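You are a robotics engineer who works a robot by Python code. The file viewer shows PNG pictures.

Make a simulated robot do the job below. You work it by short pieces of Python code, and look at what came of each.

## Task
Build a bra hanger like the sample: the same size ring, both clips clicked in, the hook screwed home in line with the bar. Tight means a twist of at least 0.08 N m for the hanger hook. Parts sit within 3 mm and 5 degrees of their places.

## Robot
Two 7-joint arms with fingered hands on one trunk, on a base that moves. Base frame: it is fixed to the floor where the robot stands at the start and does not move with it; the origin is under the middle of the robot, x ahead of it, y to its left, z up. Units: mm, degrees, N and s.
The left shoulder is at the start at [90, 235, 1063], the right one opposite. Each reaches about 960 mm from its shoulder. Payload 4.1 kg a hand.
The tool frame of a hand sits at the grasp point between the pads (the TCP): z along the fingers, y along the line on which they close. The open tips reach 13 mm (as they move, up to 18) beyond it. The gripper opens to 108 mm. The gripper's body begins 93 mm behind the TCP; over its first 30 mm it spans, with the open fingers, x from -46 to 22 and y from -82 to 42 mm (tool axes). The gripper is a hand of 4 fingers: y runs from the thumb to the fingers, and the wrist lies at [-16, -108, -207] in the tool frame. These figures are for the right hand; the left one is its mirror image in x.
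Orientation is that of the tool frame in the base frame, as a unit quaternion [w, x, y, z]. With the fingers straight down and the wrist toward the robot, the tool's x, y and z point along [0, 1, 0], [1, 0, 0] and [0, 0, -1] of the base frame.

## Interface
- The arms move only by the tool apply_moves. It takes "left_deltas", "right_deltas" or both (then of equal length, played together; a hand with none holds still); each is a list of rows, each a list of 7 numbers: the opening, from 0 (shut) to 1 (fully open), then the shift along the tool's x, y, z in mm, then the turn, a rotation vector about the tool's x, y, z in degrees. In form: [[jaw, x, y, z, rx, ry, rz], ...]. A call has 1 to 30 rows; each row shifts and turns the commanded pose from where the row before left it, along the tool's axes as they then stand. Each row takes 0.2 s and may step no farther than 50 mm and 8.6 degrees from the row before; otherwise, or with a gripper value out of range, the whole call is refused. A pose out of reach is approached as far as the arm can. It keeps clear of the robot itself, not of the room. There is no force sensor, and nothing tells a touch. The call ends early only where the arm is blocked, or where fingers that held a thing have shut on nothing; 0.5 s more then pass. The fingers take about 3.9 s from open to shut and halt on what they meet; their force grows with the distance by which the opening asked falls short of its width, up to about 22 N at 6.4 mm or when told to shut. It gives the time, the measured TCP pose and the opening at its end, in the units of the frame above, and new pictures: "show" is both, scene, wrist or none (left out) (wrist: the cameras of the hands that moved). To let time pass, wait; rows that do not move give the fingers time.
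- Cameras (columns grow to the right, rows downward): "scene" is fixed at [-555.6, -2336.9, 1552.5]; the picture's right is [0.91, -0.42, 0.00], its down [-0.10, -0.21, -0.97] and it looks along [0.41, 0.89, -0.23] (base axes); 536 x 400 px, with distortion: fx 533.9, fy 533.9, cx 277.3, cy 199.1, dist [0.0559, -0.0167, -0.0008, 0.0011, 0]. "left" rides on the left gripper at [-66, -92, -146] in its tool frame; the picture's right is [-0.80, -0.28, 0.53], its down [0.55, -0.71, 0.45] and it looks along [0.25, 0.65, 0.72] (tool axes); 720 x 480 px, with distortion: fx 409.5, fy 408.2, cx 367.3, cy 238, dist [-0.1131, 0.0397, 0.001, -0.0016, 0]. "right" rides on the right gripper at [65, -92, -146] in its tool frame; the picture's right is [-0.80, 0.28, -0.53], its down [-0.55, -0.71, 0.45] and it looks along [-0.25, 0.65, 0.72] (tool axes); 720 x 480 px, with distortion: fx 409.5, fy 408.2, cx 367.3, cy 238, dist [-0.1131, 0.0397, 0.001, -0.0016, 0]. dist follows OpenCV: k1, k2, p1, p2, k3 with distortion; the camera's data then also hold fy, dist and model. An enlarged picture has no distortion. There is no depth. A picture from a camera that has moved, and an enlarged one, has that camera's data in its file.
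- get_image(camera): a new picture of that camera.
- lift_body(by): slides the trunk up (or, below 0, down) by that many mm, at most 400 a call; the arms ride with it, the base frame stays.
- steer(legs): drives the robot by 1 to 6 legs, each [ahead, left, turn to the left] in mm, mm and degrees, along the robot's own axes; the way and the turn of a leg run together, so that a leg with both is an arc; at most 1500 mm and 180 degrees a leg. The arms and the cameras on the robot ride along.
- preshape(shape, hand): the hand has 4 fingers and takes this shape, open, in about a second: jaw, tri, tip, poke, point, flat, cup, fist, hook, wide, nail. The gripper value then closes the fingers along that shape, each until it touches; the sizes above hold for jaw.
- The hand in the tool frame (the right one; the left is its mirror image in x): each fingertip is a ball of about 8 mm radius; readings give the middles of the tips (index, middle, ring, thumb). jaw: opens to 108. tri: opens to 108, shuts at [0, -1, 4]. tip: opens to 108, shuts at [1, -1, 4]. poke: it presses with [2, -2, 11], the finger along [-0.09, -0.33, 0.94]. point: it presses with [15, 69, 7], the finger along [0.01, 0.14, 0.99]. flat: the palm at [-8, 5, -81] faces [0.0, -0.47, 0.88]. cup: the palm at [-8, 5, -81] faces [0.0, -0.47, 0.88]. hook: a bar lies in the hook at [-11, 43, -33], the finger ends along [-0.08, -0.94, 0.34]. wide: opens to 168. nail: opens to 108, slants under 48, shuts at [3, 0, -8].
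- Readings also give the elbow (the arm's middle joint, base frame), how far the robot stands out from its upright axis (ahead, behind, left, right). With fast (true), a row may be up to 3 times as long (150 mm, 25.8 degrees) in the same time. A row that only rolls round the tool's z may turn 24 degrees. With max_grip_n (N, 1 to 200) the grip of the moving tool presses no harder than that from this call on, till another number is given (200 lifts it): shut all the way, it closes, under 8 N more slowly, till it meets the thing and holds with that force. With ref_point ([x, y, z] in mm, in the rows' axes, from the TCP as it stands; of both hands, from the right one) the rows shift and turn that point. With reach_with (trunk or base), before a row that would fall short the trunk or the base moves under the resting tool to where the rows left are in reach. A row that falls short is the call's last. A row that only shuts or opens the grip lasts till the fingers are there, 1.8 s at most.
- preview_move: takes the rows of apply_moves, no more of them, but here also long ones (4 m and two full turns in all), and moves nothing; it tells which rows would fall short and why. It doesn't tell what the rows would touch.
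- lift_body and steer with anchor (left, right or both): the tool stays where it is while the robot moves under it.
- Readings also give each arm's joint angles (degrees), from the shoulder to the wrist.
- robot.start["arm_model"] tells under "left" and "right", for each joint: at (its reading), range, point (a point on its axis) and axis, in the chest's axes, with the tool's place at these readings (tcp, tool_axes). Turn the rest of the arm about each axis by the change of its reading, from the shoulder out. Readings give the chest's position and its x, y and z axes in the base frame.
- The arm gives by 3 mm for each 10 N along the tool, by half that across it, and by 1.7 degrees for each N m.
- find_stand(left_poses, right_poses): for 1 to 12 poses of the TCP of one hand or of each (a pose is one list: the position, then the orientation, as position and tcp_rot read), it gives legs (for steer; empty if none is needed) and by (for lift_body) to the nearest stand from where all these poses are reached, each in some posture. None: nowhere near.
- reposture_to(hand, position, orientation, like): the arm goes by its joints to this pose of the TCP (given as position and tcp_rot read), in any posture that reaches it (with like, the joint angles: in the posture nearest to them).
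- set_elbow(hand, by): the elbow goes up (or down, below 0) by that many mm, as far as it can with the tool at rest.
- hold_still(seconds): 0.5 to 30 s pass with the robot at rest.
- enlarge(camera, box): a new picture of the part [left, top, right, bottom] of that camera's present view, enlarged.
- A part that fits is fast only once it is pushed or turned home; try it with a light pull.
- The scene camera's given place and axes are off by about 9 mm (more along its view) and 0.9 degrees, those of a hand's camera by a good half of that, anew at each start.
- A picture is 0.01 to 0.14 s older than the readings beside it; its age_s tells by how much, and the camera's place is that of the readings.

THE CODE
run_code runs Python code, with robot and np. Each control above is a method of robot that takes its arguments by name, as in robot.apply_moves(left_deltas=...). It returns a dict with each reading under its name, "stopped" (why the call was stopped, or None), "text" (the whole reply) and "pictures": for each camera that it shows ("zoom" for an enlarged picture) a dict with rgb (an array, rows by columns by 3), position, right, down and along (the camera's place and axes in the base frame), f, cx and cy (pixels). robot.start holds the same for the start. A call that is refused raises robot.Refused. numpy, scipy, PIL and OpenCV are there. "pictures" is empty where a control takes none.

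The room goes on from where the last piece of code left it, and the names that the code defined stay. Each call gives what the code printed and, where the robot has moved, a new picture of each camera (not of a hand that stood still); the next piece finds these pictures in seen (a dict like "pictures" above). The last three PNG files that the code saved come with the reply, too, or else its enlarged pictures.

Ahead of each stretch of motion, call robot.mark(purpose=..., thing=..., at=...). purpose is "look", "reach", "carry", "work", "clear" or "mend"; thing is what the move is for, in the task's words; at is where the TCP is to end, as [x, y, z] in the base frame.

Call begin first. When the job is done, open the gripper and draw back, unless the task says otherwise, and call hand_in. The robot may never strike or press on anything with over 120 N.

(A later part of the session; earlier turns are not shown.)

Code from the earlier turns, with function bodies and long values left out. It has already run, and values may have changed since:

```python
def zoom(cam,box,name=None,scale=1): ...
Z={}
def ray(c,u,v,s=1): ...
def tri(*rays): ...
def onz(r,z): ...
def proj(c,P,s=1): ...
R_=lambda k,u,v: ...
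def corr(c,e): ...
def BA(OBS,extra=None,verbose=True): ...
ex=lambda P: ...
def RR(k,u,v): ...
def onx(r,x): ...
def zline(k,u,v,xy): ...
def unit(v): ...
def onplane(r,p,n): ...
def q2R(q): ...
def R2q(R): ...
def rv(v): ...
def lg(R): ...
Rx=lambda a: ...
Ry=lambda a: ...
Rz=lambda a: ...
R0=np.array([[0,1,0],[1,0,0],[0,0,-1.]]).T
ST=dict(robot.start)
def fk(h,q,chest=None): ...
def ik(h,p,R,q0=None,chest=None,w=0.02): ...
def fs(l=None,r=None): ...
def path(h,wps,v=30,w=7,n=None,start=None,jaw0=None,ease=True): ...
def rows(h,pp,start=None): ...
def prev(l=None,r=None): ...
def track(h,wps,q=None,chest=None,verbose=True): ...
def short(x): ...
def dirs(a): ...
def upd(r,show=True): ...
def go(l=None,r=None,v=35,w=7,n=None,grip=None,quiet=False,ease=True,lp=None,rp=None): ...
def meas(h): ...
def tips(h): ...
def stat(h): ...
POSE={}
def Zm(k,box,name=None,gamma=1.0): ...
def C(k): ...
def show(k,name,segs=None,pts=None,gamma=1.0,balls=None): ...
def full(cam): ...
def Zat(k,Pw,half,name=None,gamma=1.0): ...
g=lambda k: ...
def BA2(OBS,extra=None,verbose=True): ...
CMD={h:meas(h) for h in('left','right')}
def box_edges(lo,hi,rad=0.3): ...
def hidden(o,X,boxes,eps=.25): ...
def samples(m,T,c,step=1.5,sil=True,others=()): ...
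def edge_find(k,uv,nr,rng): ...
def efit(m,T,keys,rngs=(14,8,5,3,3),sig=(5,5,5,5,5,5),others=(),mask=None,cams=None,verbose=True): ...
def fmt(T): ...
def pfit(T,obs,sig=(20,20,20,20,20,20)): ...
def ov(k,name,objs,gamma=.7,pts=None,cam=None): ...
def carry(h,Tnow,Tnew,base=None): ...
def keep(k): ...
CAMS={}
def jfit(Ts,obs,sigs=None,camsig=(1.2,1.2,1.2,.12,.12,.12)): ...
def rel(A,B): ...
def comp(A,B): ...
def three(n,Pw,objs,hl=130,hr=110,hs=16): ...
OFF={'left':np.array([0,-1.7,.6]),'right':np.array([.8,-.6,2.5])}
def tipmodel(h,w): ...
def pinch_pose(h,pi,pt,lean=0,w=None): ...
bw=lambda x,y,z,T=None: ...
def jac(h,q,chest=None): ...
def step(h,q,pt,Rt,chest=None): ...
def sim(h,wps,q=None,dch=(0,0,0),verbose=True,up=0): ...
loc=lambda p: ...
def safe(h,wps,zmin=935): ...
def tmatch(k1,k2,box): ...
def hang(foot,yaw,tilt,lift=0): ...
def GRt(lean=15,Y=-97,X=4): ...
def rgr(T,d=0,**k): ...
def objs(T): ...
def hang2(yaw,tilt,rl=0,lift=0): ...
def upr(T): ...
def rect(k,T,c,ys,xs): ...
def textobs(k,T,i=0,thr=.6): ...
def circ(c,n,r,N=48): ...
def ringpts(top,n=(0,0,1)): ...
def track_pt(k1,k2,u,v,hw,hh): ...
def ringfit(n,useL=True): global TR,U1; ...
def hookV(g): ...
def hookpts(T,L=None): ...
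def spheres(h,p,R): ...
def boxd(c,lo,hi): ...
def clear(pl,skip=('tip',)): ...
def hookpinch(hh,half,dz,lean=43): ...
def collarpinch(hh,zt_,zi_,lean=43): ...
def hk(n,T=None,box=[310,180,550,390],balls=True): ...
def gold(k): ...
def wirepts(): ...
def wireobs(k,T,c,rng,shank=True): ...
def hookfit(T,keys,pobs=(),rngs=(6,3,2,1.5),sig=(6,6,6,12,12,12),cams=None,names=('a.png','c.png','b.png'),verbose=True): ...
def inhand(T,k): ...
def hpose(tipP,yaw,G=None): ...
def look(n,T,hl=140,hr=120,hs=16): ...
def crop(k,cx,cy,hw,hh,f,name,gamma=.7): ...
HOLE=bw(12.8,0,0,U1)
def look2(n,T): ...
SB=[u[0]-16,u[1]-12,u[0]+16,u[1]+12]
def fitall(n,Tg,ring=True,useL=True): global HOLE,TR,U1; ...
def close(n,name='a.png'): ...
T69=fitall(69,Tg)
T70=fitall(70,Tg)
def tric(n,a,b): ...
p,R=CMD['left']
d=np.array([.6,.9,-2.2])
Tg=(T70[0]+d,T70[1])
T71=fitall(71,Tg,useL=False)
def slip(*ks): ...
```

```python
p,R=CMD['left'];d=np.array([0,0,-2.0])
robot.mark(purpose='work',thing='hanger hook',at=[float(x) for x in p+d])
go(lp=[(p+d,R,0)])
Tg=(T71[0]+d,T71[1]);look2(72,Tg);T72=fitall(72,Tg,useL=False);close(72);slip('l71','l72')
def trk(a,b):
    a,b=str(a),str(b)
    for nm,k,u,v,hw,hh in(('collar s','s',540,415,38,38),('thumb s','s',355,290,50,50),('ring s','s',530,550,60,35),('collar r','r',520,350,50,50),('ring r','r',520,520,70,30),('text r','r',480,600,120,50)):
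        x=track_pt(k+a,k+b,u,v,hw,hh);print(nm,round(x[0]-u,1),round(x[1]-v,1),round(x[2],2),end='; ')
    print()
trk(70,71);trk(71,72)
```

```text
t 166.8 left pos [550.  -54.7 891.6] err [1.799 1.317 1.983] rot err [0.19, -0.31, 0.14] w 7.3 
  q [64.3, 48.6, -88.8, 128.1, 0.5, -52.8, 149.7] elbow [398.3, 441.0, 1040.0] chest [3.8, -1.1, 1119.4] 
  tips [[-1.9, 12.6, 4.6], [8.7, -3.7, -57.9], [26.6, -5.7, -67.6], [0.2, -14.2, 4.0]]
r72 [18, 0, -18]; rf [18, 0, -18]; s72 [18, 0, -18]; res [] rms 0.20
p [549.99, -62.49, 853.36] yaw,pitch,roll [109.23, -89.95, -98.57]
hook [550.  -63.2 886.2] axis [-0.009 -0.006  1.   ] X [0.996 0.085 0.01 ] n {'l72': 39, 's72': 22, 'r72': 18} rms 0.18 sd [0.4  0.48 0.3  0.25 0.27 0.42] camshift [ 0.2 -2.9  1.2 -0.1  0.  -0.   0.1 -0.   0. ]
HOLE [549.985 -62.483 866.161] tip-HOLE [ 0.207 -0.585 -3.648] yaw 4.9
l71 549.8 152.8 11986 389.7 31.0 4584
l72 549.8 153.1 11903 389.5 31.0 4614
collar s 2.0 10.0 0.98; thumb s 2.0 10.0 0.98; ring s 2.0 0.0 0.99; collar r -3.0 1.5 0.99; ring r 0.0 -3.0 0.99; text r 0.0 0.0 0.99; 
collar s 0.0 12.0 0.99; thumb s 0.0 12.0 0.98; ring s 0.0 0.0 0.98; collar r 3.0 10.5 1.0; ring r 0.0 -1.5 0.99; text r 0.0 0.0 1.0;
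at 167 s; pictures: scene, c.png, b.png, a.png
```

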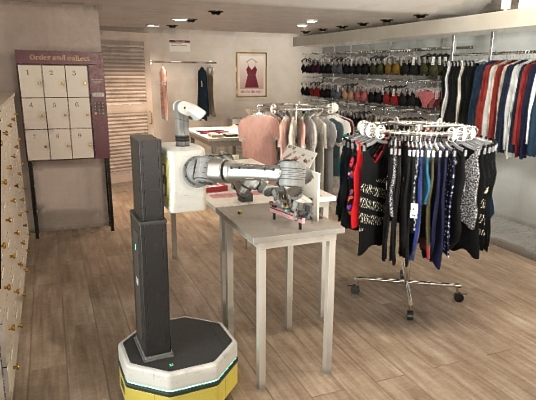

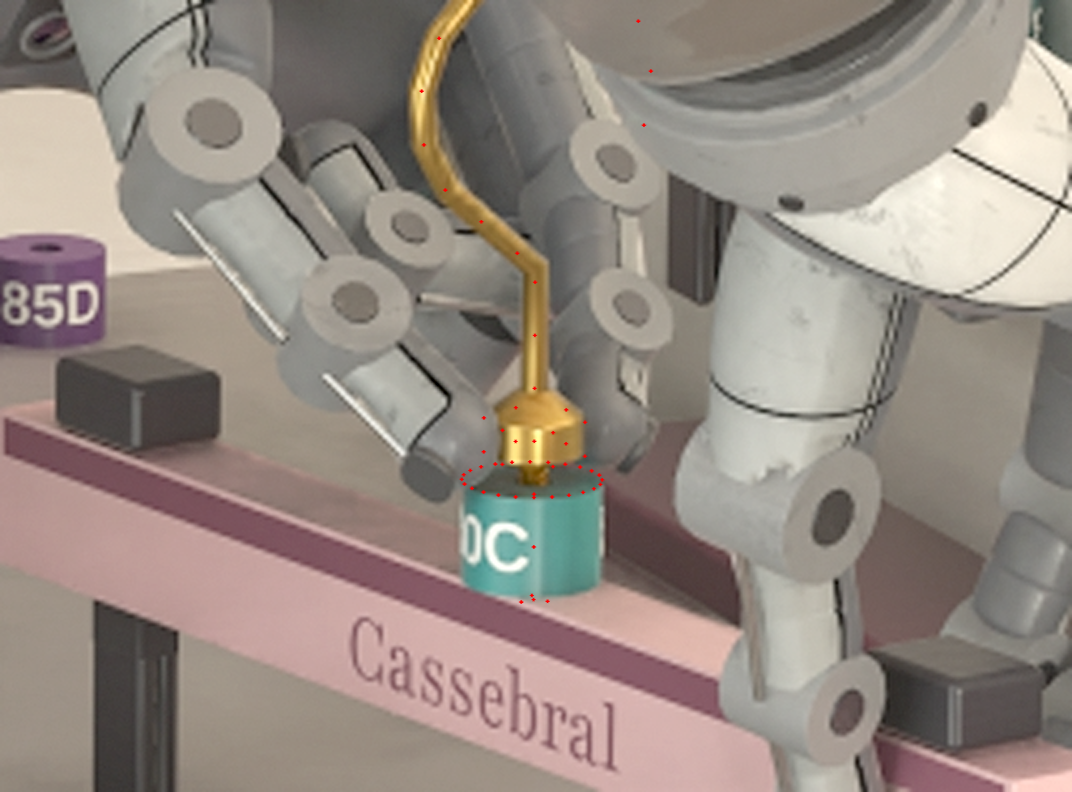

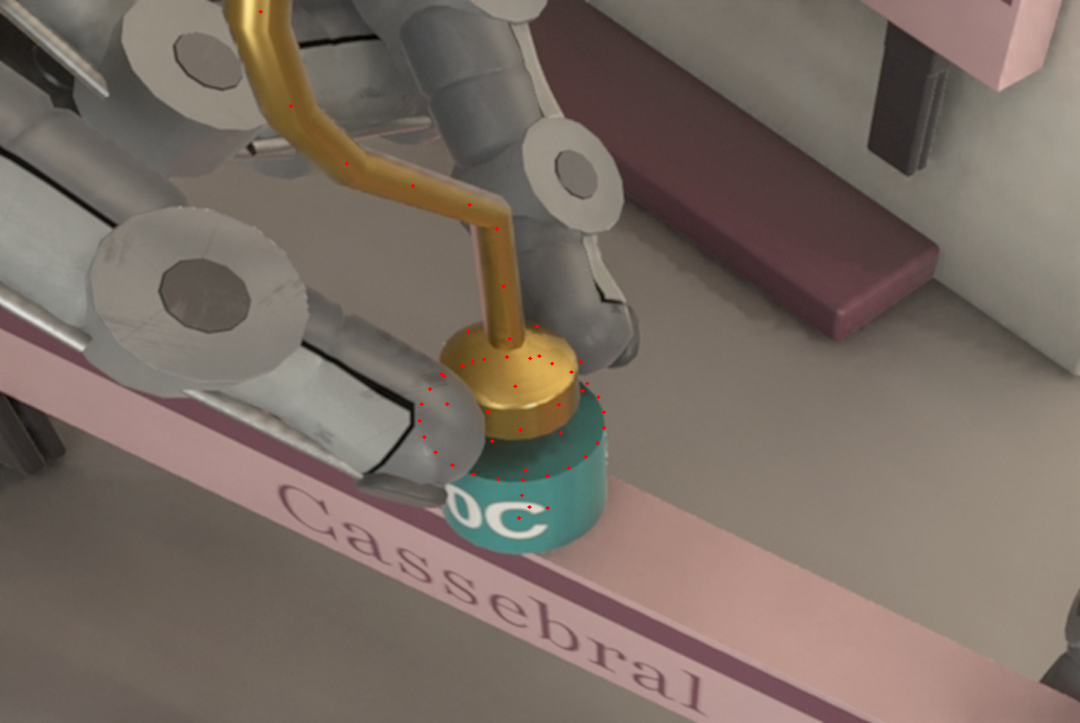

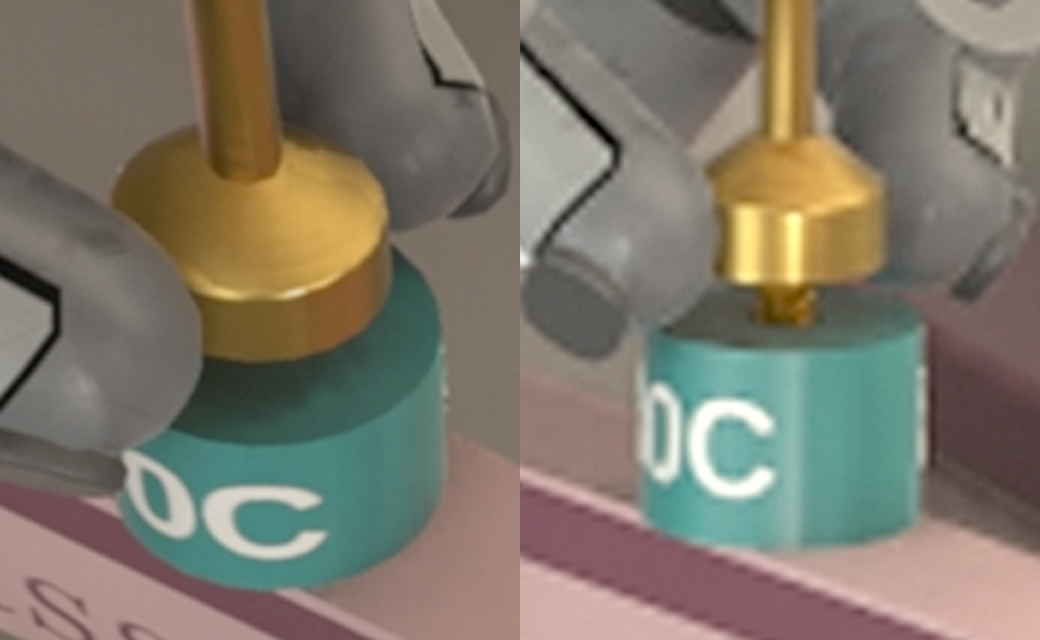

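```python
p,R=CMD['left'];d=np.array([0,0,-1.3])
go(lp=[(p+d,R,0)])
Tg=(T72[0]+d,T72[1]);look2(73,Tg);T73=fitall(73,Tg,useL=False);close(73);slip('l72','l73');trk(72,73)
```

```text
t 167.5 left pos [551.1 -54.4 889.1] err [2.899 1.617 0.783] rot err [0.08, -0.28, 0.03] w 7.3 
  q [64.1, 48.5, -88.8, 127.9, 0.3, -52.7, 149.7] elbow [399.2, 440.0, 1039.9] chest [3.8, -1.1, 1119.4] 
  tips [[-1.9, 12.6, 4.6], [8.7, -3.7, -57.9], [26.6, -5.7, -67.6], [0.2, -14.2, 4.0]]
r73 [18, 0, -18]; rf [18, 0, -18]; s73 [18, 0, -18]; res [] rms 0.21
p [549.95, -62.54, 853.38] yaw,pitch,roll [106.7, -89.94, -96.02]
hook [550. -63. 885.] axis [ 0.001 -0.002  1.   ] X [ 0.997  0.083 -0.001] n {'l73': 39, 's73': 22, 'r73': 18} rms 0.19 sd [0.4  0.49 0.3  0.26 0.27 0.42] camshift [-0.8 -3.5  1.2 -0.1  0.  -0.   0.1 -0.   0. ]
HOLE [549.944 -62.53  866.183] tip-HOLE [ 0.072 -0.457 -4.855] yaw 4.8
l72 549.8 153.1 11903 389.5 31.0 4614
l73 546.1 151.3 12006 388.1 31.0 4614
collar s 0.0 8.0 0.99; thumb s 0.0 8.0 0.99; ring s 0.0 0.0 1.0; collar r 0.0 6.0 1.0; ring r 0.0 0.0 0.99; text r 0.0 0.0 1.0;
at 168 s; pictures: scene, c.png, b.png, a.png
```

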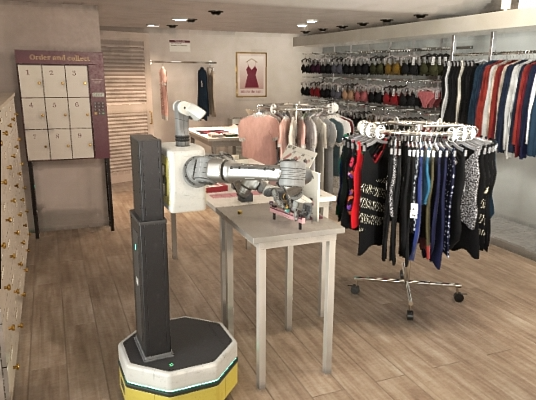

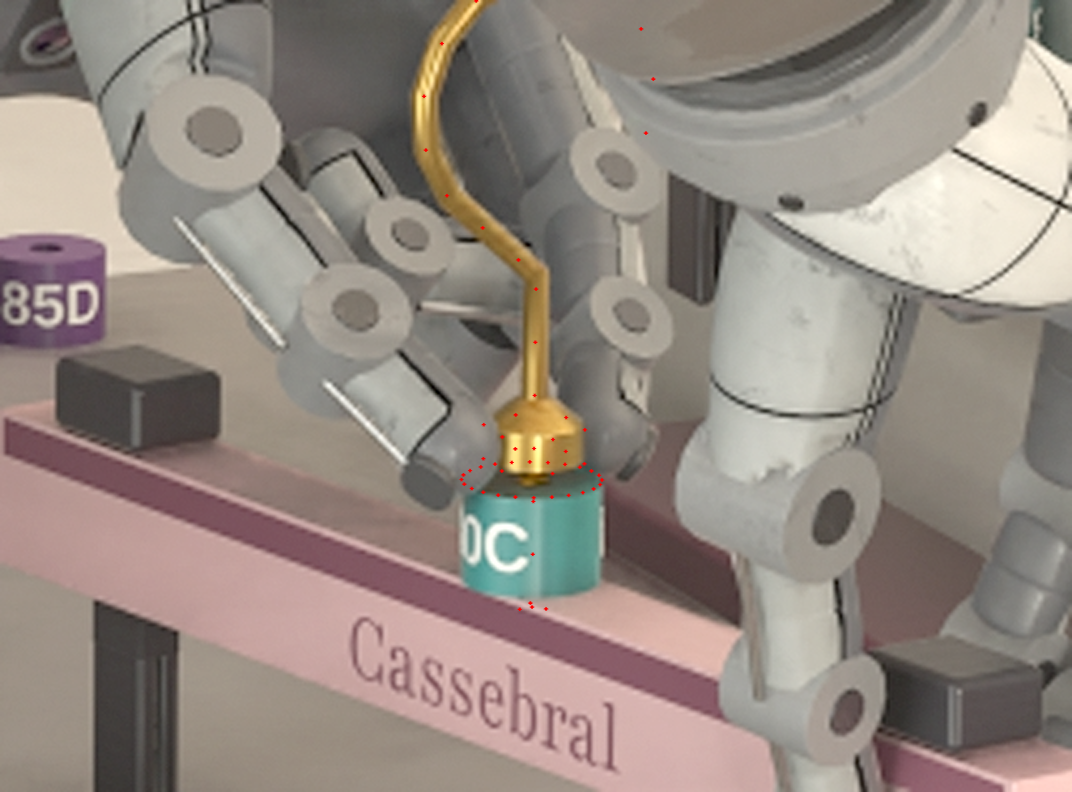

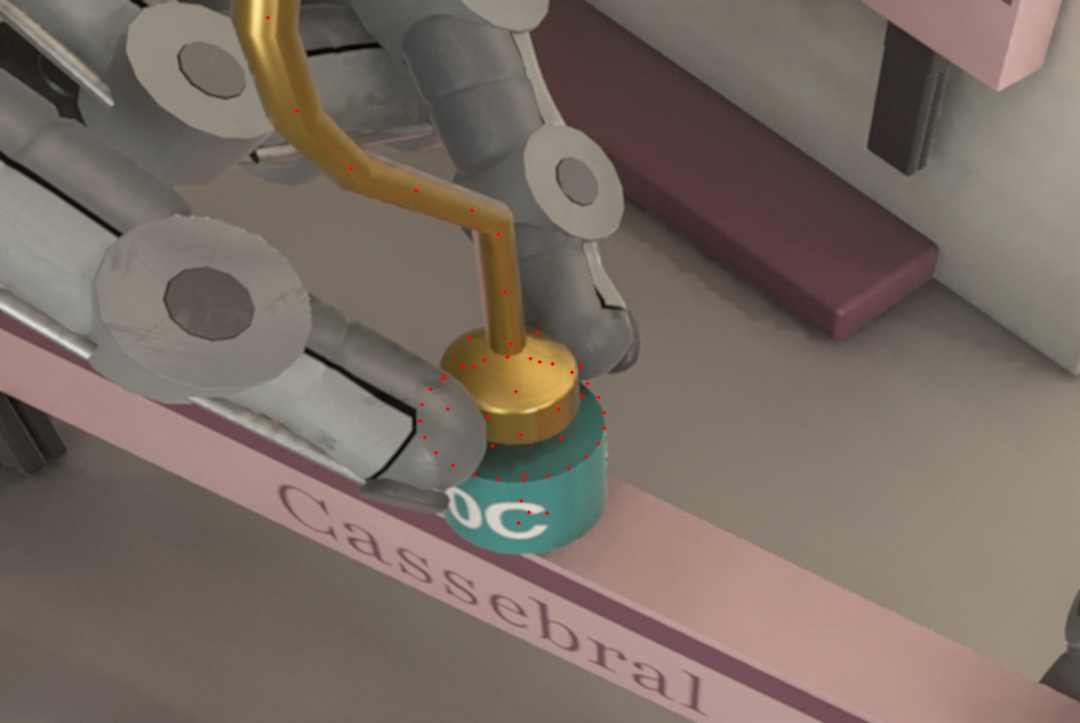

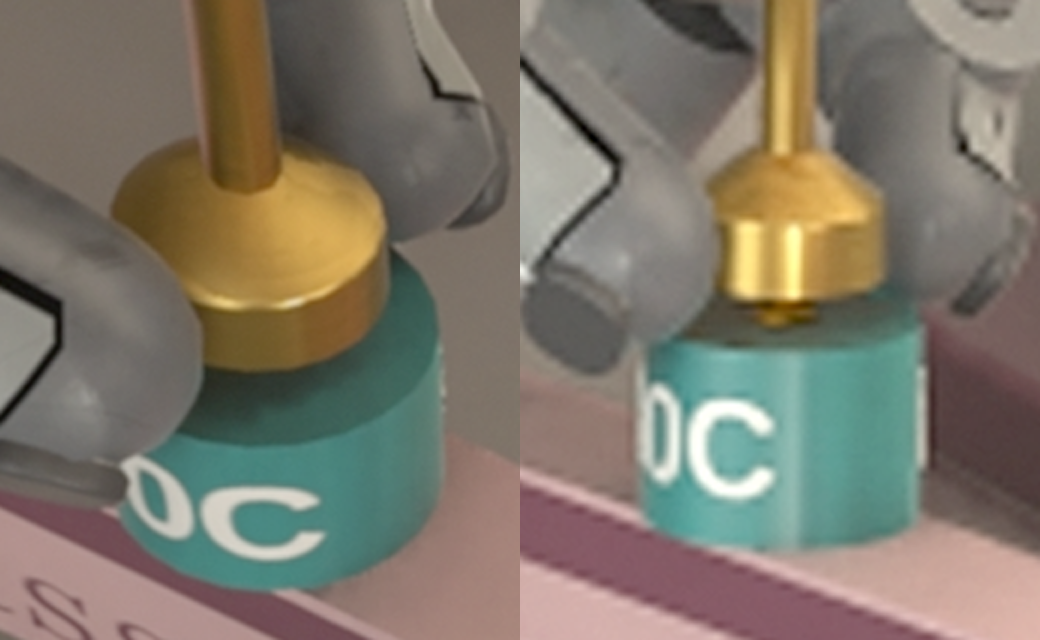

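```python
def arc(c,dyaw,dz=0,w=7,base=None,jaw=0,ease=True):
    p,R=base or CMD['left'];N=int(np.ceil(abs(dyaw)/w))+(1 if ease else 0);wt=np.ones(N)
    if ease and N>2: wt[0]=wt[-1]=.5
    return [(c+Rz(t*dyaw)@(p-c)+[0,0,dz*t],Rz(t*dyaw)@R,jaw) for t in np.cumsum(wt)/wt.sum()]
p,R=CMD['left'];c=p+R@[.4,-.5,8.5]
pl=arc(c,-48,-.5);print(len(pl),clear(pl),safe('left',pl),short(prev(l=pl)))
robot.mark(purpose='work',thing='hanger hook',at=[float(x) for x in pl[-1][0]])
go(lp=pl)
Tg=(T73[0],Rz(-48)@T73[1]);look2(74,Tg);T74=fitall(74,Tg,useL=False);slip('l73','l74');trk(73,74)
```

```text
8 {'sample': (30, 'knuck', 7), 'right': (77, 'tip', 7), 'hanger': (9, 'pip', 0), 'table': (71, 'pip', 7)} True every row is in reach
t 169.6 left pos [554.9 -56.9 887.9] err [1.866 1.258 0.083] rot err [-0.04, -0.11, 0.18] w 10.3 
  q [85.3, 48.2, -108.7, 100.5, 13.0, 18.3, 129.2] elbow [433.7, 411.3, 1150.0] chest [4.6, -1.8, 1116.5] 
  tips [[-1.9, 12.6, 4.6], [9.0, -2.2, -63.8], [27.2, -5.3, -70.1], [0.5, -13.8, 4.1]]
r74 [18, 0, -18]; rf [18, 0, -18]; s74 [18, 0, -18]; res [] rms 0.21
p [550.11, -62.58, 853.41] yaw,pitch,roll [104.51, -89.92, -93.97]
hook [550.8 -62.3 884.7] axis [0.013 0.003 1.   ] X [ 0.759 -0.651 -0.007] n {'l74': 39, 's74': 20, 'r74': 14} rms 0.24 sd [0.45 0.6  0.31 0.49 0.24 0.47] camshift [-1.2 -1.4  0.6 -0.1  0.  -0.   0.2 -0.   0. ]
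HOLE [550.103 -62.566 866.209] tip-HOLE [ 0.392  0.217 -5.209] yaw -40.6
l73 546.1 151.3 12006 388.1 31.0 4614
l74 539.3 152.8 12086 386.7 32.2 4799
collar s 4.0 0.0 0.7; thumb s 274.0 70.0 0.57; ring s -14.0 -6.0 0.64; collar r -1.5 3.0 0.93; ring r -22.5 -9.0 0.53; text r 1.5 0.0 0.98;
at 170 s; pictures: scene, left, a.png, c.png, b.png
```

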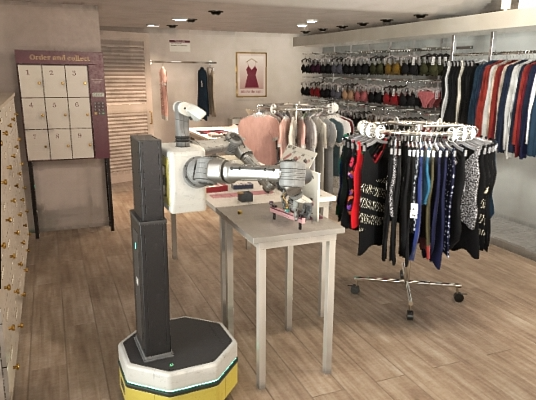

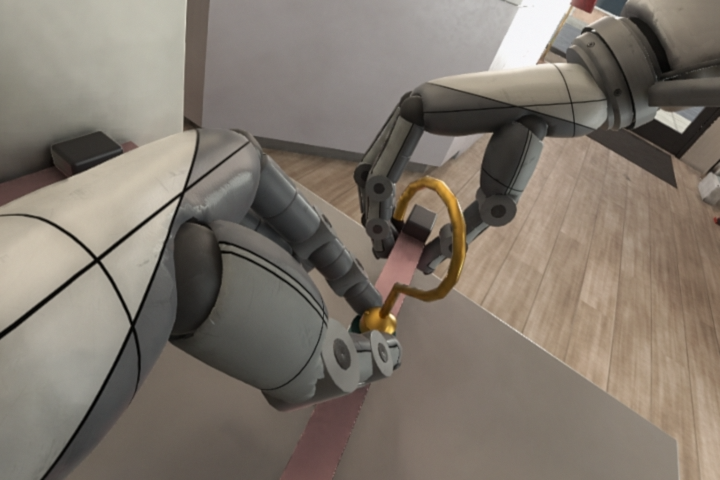

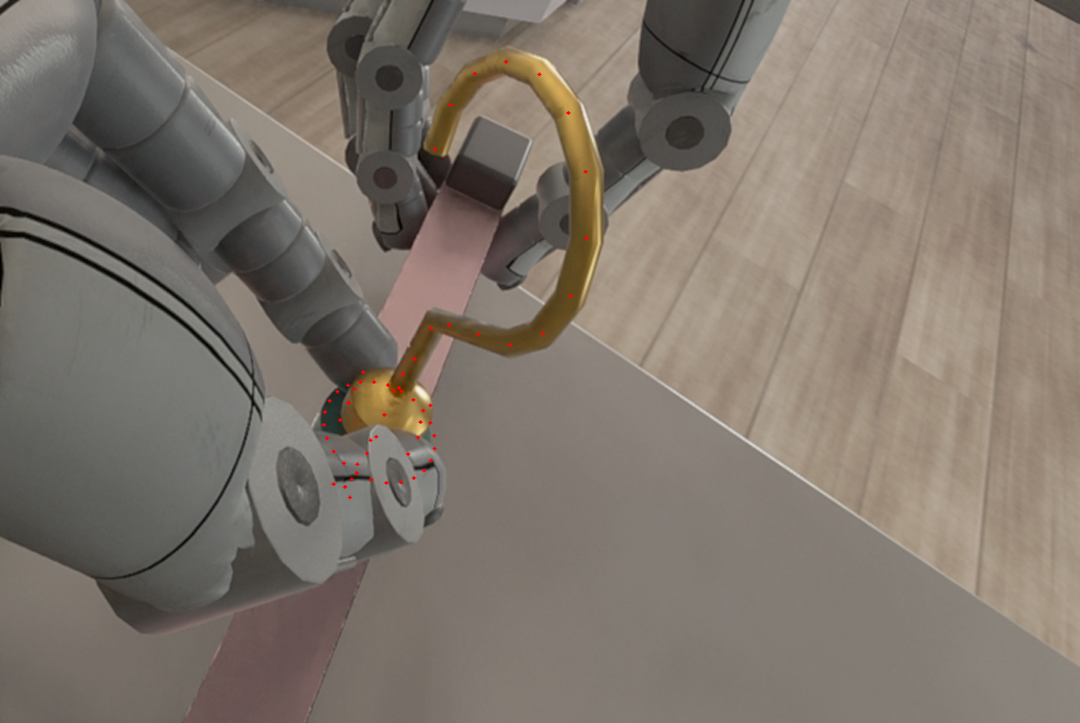

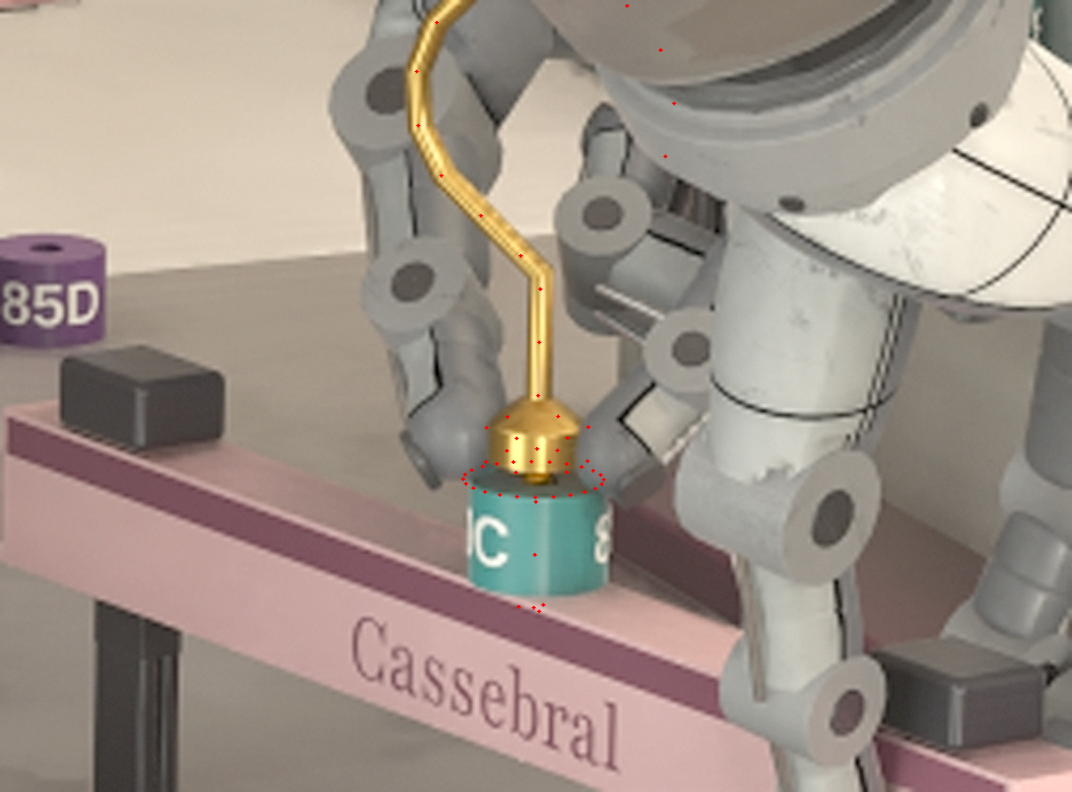

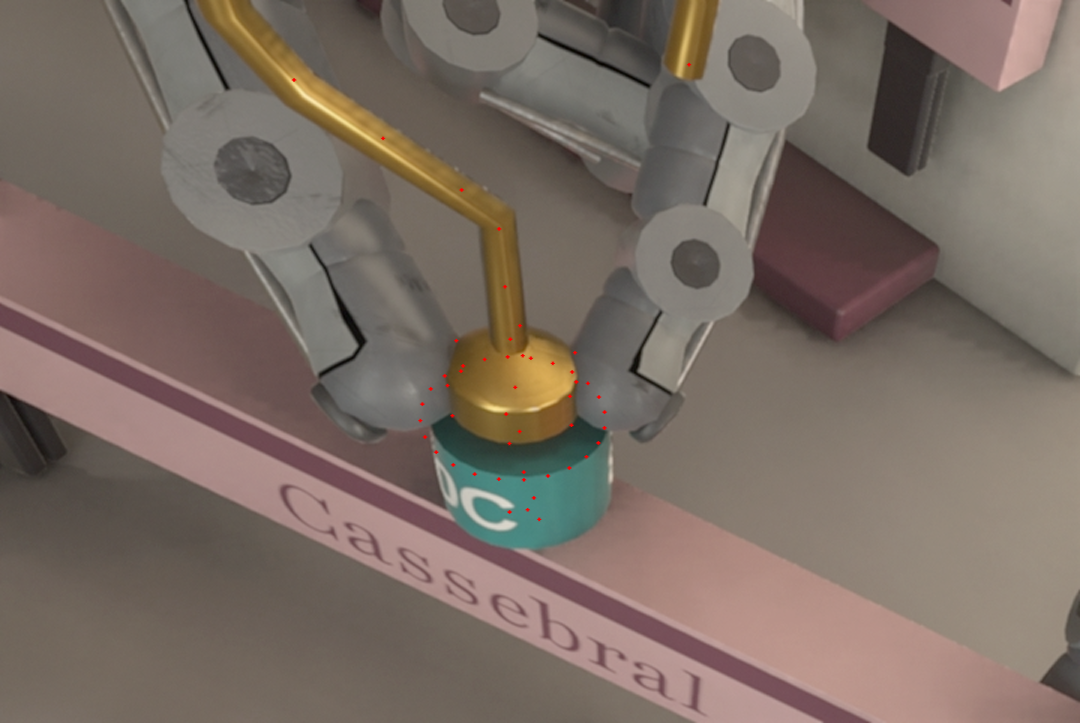

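```python
LC=T74[0]+[0,0,58]
RT=lambda yaw,tilt,lean=0:Rz(yaw)@Rx(-lean)@Ry(tilt)@R0
for tilt in(15,22,30):
    wps=[(LC+[0,0,3],RT(y,tilt),.5) for y in np.arange(-40,-341,-30)]
    print('== tilt',tilt);sim('left',wps);print(short(prev(l=wps)))
    print([(clear([t])['sample'][:2],clear([t])['right'][:2]) for t in wps])
print(np.round(fk('right',np.array(ST['right_joint angles']))[2]))
```

```text
== tilt 15
left start [  85.   48. -109.  100.   13.   18.  129.] elbow [ 434.  407. 1150.]
  [551. -62. 946.] [ 137.   22. -145.  100.  -11.   17.  170.] err 1 elbow [ 365.  165. 1409.] min z 1171 wrist [ 523.  -17. 1174.]
  [551. -62. 946.] [ 127.   30. -133.   94.  -21.   27.  145.] err 0 elbow [ 404.  223. 1368.] min z 1368 wrist [ 549.   -9. 1174.]
  [551. -62. 946.] [ 118.   32. -122.   87.  -26.   42.  118.] err 0 elbow [ 431.  248. 1323.] min z 1323 wrist [ 576.  -15. 1174.]
  [551. -62. 946.] [ 113.   30. -115.   80.  -29.   58.   92.] err 0 elbow [ 446.  242. 1291.] min z 1291 wrist [ 596.  -34. 1174.]
  [551. -62. 946.] [ 111.   26. -111.   74.  -33.   72.   67.] err 0 elbow [ 453.  221. 1273.] min z 1273 wrist [ 604.  -60. 1174.]
  [551. -62. 946.] [ 111.   23. -109.   70.  -39.   83.   43.] err 0 elbow [ 454.  199. 1267.] min z 1267 wrist [ 598.  -87. 1174.]
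  [551. -62. 946.] [ 112.   21. -108.   70.  -48.   89.   18.] err 0 elbow [ 451.  184. 1271.] min z 1267 wrist [ 579. -107. 1174.]
  [551. -62. 946.] [ 113.   21. -106.   73.  -58.   90.   -6.] err 0 elbow [ 447.  181. 1281.] min z 1272 wrist [ 553. -116. 1174.]
  [551. -62. 946.] [ 114.   23. -104.   79.  -69.   87.  -30.] err 0 elbow [ 443.  189. 1293.] min z 1283 wrist [ 526. -110. 1174.]
  [551. -62. 946.] [ 114.   26. -102.   85.  -79.   81.  -53.] err 0 elbow [ 442.  209. 1300.] min z 1294 wrist [ 506.  -91. 1174.]
  [551. -62. 946.] [113.  30. -99.  90. -86.  73. -79.] err 0 elbow [ 443.  238. 1298.] min z 1298 wrist [ 497.  -64. 1174.]
every row is in reach
[((62, 'knuck'), (60, 'pip')), ((83, 'knuck'), (41, 'knuck')), ((101, 'palm'), (34, 'knuck')), ((100, 'j7'), (20, 'knuck')), ((94, 'thumbbase'), (17, 'knuck')), ((92, 'cam'), (32, 'knuck')), ((78, 'cam'), (54, 'palm')), ((81, 'cam'), (60, 'flange')), ((104, 'knuck'), (59, 'thumbbase')), ((80, 'knuck'), (54, 'thumbbase')), ((62, 'knuck'), (43, 'cam'))]
== tilt 22
left start [  85.   48. -109.  100.   13.   18.  129.] elbow [ 434.  407. 1150.]
  [551. -62. 946.] [ 136.   20. -145.   94.  -10.   27.  170.] err 1 elbow [ 370.  150. 1399.] min z 1173 wrist [ 545.  -35. 1178.]
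  [551. -62. 946.] [ 129.   25. -135.   90.  -19.   34.  146.] err 0 elbow [ 399.  189. 1371.] min z 1371 wrist [ 558.  -35. 1178.]
  [551. -62. 946.] [ 122.   27. -126.   85.  -25.   45.  121.] err 0 elbow [ 421.  210. 1340.] min z 1340 wrist [ 571.  -43. 1178.]
  [551. -62. 946.] [ 118.   27. -120.   81.  -30.   56.   95.] err 0 elbow [ 435.  215. 1315.] min z 1315 wrist [ 578.  -55. 1178.]
  [551. -62. 946.] [ 115.   26. -115.   78.  -35.   66.   70.] err 0 elbow [ 442.  211. 1299.] min z 1299 wrist [ 578.  -70. 1178.]
  [551. -62. 946.] [ 114.   25. -111.   77.  -42.   75.   45.] err 0 elbow [ 445.  206. 1292.] min z 1292 wrist [ 570.  -82. 1178.]
  [551. -62. 946.] [ 114.   24. -109.   77.  -50.   80.   20.] err 0 elbow [ 445.  203. 1291.] min z 1291 wrist [ 558.  -89. 1178.]
  [551. -62. 946.] [ 114.   25. -106.   79.  -58.   82.   -5.] err 0 elbow [ 445.  207. 1293.] min z 1291 wrist [ 543.  -89. 1178.]
  [551. -62. 946.] [ 114.   27. -104.   82.  -67.   81.  -31.] err 0 elbow [ 444.  217. 1295.] min z 1293 wrist [ 531.  -82. 1178.]
  [551. -62. 946.] [ 112.   29. -101.   85.  -75.   77.  -57.] err 0 elbow [ 445.  232. 1293.] min z 1293 wrist [ 524.  -69. 1178.]
  [551. -62. 946.] [110.  31. -98.  86. -80.  72. -85.] err 0 elbow [ 448.  250. 1285.] min z 1285 wrist [ 524.  -55. 1178.]
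every row is in reach
[((57, 'knuck'), (54, 'knuck')), ((83, 'knuck'), (32, 'knuck')), ((105, 'palm'), (24, 'knuck')), ((106, 'thumbbase'), (12, 'knuck')), ((103, 'thumbbase'), (11, 'knuck')), ((102, 'thumbbase'), (31, 'knuck')), ((94, 'cam'), (54, 'palm')), ((90, 'cam'), (67, 'flange')), ((102, 'cam'), (66, 'thumbbase')), ((75, 'knuck'), (63, 'thumbbase')), ((54, 'knuck'), (60, 'cam'))]
== tilt 30
left start [  85.   48. -109.  100.   13.   18.  129.] elbow [ 434.  407. 1150.]
  [551. -62. 946.] [ 134.   17. -145.   86.  -10.   40.  170.] err 2 elbow [ 379.  134. 1382.] min z 1172 wrist [ 570.  -55. 1179.]
  [551. -62. 946.] [ 130.   19. -137.   83.  -18.   44.  147.] err 0 elbow [ 397.  153. 1366.] min z 1366 wrist [ 569.  -66. 1179.]
  [551. -62. 946.] [ 126.   21. -130.   82.  -25.   49.  124.] err 0 elbow [ 411.  169. 1350.] min z 1350 wrist [ 565.  -75. 1179.]
  [551. -62. 946.] [ 123.   23. -123.   82.  -32.   55.   99.] err 0 elbow [ 421.  182. 1336.] min z 1336 wrist [ 557.  -80. 1179.]
  [551. -62. 946.] [ 120.   25. -118.   82.  -39.   60.   75.] err 0 elbow [ 429.  195. 1325.] min z 1325 wrist [ 547.  -81. 1179.]
  [551. -62. 946.] [ 118.   26. -113.   84.  -46.   65.   50.] err 0 elbow [ 434.  209. 1316.] min z 1316 wrist [ 538.  -77. 1179.]
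  [551. -62. 946.] [ 116.   28. -110.   85.  -53.   70.   23.] err 0 elbow [ 438.  223. 1309.] min z 1309 wrist [ 533.  -68. 1179.]
  [551. -62. 946.] [ 114.   30. -107.   86.  -59.   73.   -4.] err 0 elbow [ 442.  237. 1301.] min z 1301 wrist [ 532.  -59. 1179.]
  [551. -62. 946.] [ 112.   31. -104.   86.  -65.   74.  -33.] err 0 elbow [ 445.  249. 1291.] min z 1291 wrist [ 537.  -50. 1179.]
  [551. -62. 946.] [ 109.   32. -100.   84.  -70.   74.  -62.] err 0 elbow [ 449.  258. 1280.] min z 1280 wrist [ 545.  -44. 1179.]
  [551. -62. 946.] [107.  32. -97.  82. -74.  74. -93.] err 0 elbow [ 454.  261. 1265.] min z 1265 wrist [ 555.  -44. 1179.]
every row is in reach
[((53, 'knuck'), (44, 'knuck')), ((84, 'knuck'), (22, 'knuck')), ((110, 'palm'), (12, 'knuck')), ((113, 'thumbbase'), (6, 'knuck')), ((113, 'thumbbase'), (6, 'knuck')), ((113, 'thumbbase'), (31, 'knuck')), ((110, 'cam'), (56, 'palm')), ((98, 'cam'), (75, 'thumbbase')), ((100, 'cam'), (74, 'thumbbase')), ((69, 'knuck'), (74, 'thumbbase')), ((45, 'knuck'), (74, 'thumbbase'))]
[[  70. -167. 1117.]
 [  91. -236. 1132.]
 [ 157. -330. 1140.]
 [ 336. -532. 1154.]
 [ 415. -459. 1130.]
 [ 472. -246. 1052.]
 [ 502. -228. 1009.]]
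at 170 s; pictures: scene
```

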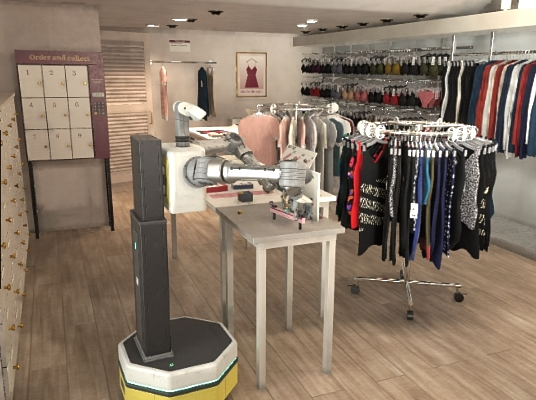

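```python
def looppinch(T,yaw,tilt=15,up_=4,half=29):
    L=bw(0,0,57.8,T);Rr=Rz(yaw)@Ry(tilt);a=Rr@[1,0,0];n=Rr@[0,0,1];m=L+(up_-2)*n
    return pinch_pose('left',m+half*a,m-half*a)
OFF['left']=np.array([1.2,.5,.4])
LP=looppinch(T74,-40.6);print(LP)
p,R=CMD['left'];JO=62/108
mv=path('left',[(LP[0],LP[1],JO)],n=10,jaw0=JO)
pl=[(p+[0,0,.3*i],R,JO) for i in(1,2,3)]+mv
print(clear(pl),safe('left',pl),short(prev(l=pl)))
robot.mark(purpose='reach',thing='hanger hook',at=[float(x) for x in LP[0]])
go(lp=pl)
def look3(n,T,balls=True):
    n=str(n);Zat('l'+n,bw(0,0,30,T),190);Zm('r'+n,[0,0,420,290]);Zm('s'+n,[SB[0],SB[1]-4,SB[2],SB[3]-4]);keep('lf');keep('rf')
    for c,f in zip('lrs',('a.png','b.png','c.png')): ov(c+n,f,[],pts=hookpts(T)[::4])
look3(75,T74)
```

```text
(array([550.889, -64.562, 947.35 ]), array([[ 0.605,  0.775, -0.18 ],
       [ 0.796, -0.585,  0.154],
       [ 0.014, -0.237, -0.971]]), np.float64(0.39814814814814764))
unsafe [551. -65. 947.] [ 137.   23. -145.  101.  -10.   15.  170.] [ 364.  168. 1411.] 8
{'sample': (30, 'knuck', 0), 'right': (61, 'pip', 12), 'hanger': (25, 'pip', 2), 'table': (71, 'pip', 0)} False every row is in reach
t 174.1 left pos [552.7 -64.6 947.6] err [ 1.811 -0.038  0.25 ] rot err [-0.24, -0.25, 0.38] w 65.4 
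  q [139.7, 20.8, -146.8, 102.8, -9.1, 12.7, 172.6] elbow [350.5, 154.4, 1419.8] chest [4.7, -2.2, 1118.2] 
  tips [[0.0, 39.3, 5.4], [10.1, -4.2, -50.7], [26.9, -8.1, -59.8], [4.3, -39.4, 2.8]]
at 174 s; pictures: scene, left, a.png, b.png, c.png
```

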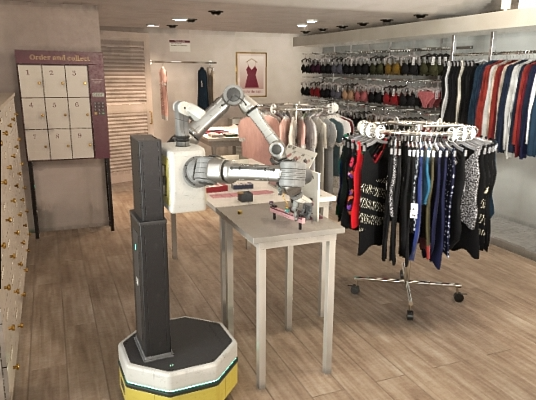

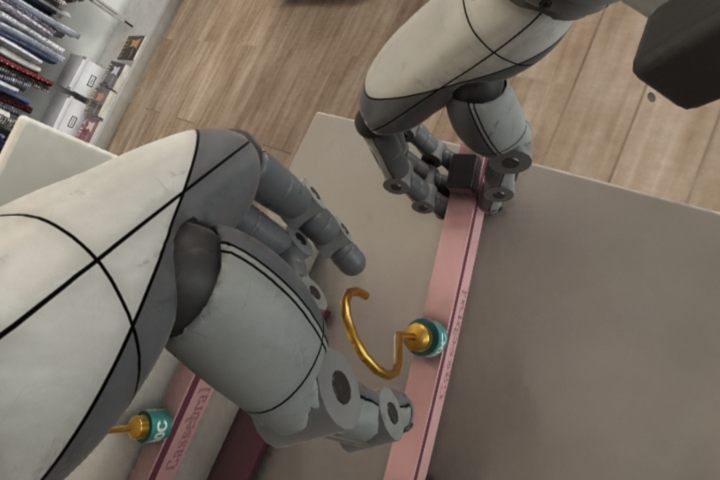

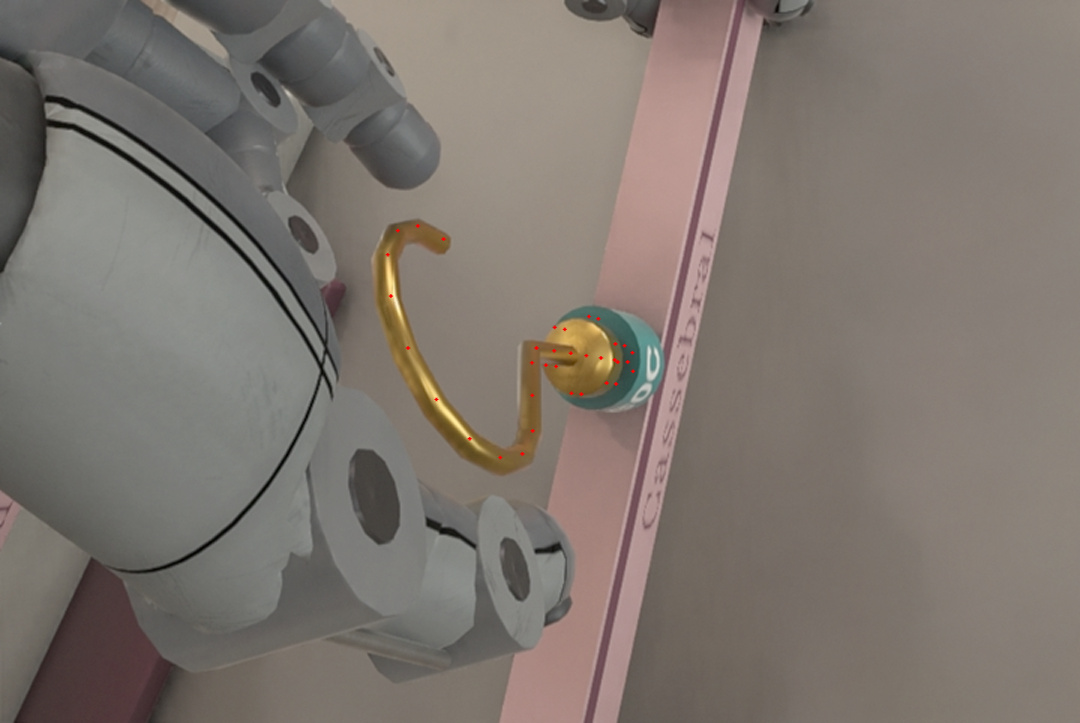

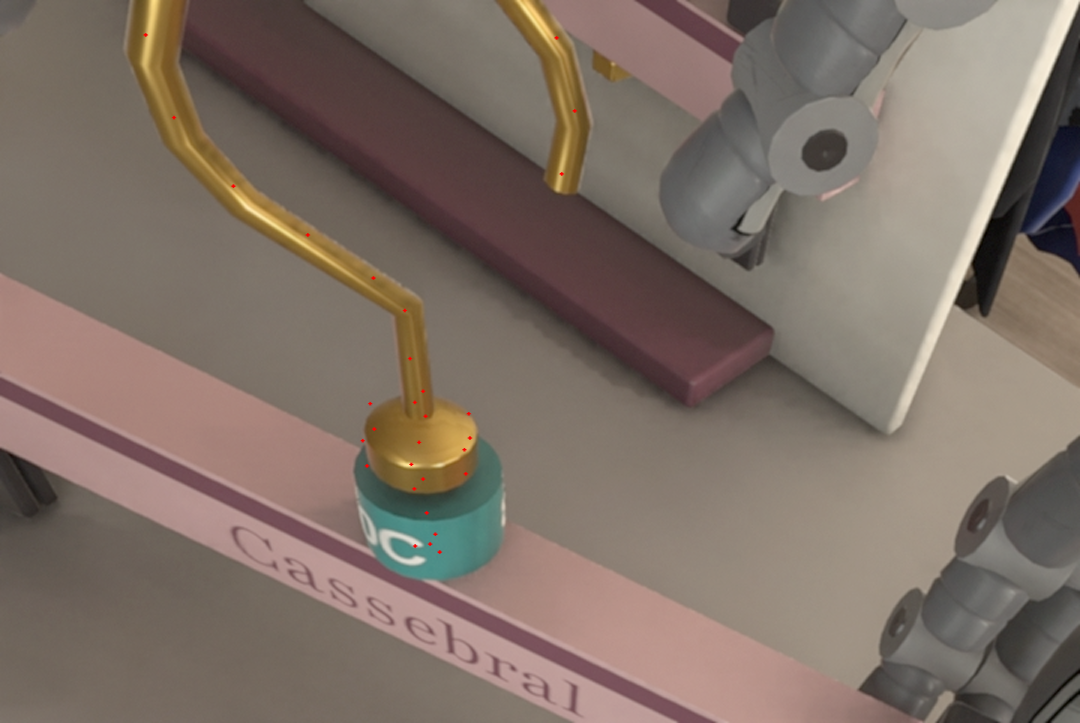

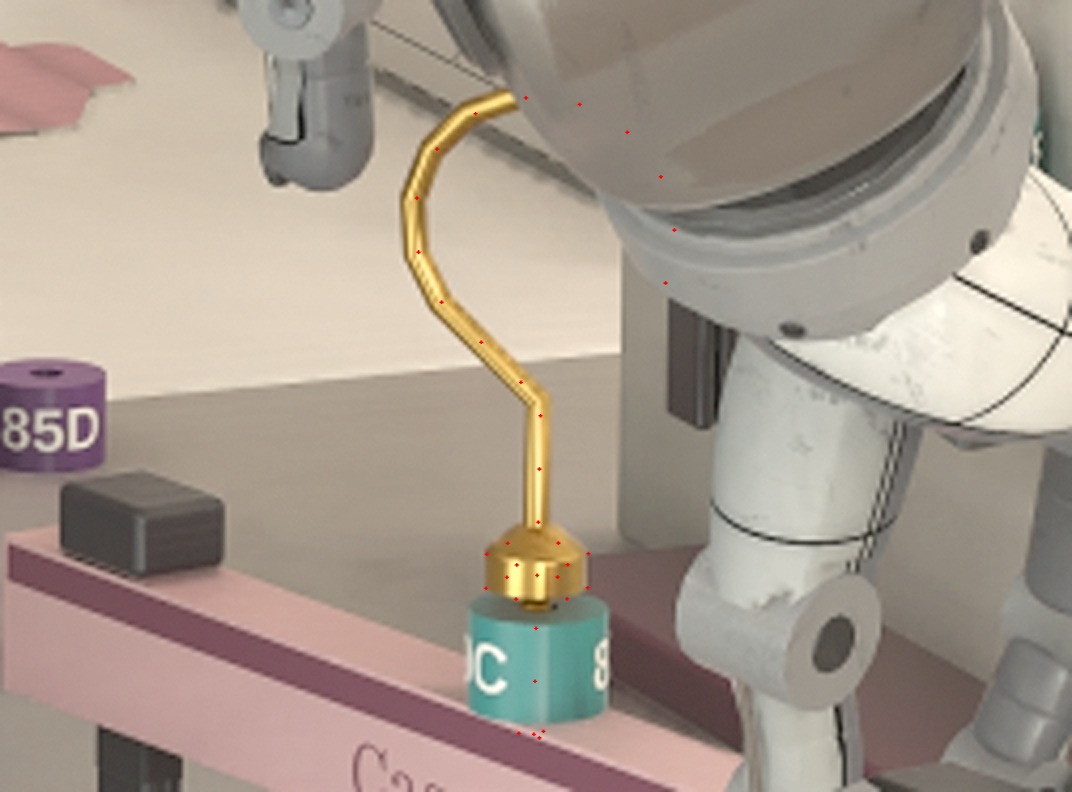

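```python
T75=hookfit(T74,['l75','s75','r75'],rngs=(3,2,1.5))
def tipsin(T,k):
    t=POSE[k]['tips']['left'][[0,3]]+CAMS[k]['position']-C(k)['position'];print('tips in hook frame',np.round((t-T[0])@T[1],1).tolist())
tipsin(T75,'l75');g=inhand(T75,'l75');print(tipmodel('left',43),tipmodel('left',63))
print('loop centre in tool',bw(0,0,57.8,g))
```

```text
hook [551.2 -61.9 884.2] axis [0.01  0.014 1.   ] X [ 0.76  -0.65   0.002] n {'l75': 36, 's75': 23, 'r75': 23} rms 0.22 sd [0.61 0.84 0.78 0.39 0.29 0.45] camshift [-0.3 -0.   0.5  0.2 -0.2 -0.6 -0.1  0.7  1.2]
tips in hook frame [[39.7, 0.5, 49.5], [-36.4, -0.8, 70.4]]
  in hand [ 0.6 12.2 62.8] axis [ 0.031 -0.231 -0.972] lean 13.5 X [-0.064  0.97  -0.233]
(array([-0.6, 28.7,  4.2]), array([  2.9, -29.3,   2.9])) (array([-0.6, 38.7,  4.2]), array([  4.293, -39.3  ,   2.9  ]))
loop centre in tool [ 2.339 -1.134  6.588]
at 174 s; pictures: a.png, c.png, b.png
```

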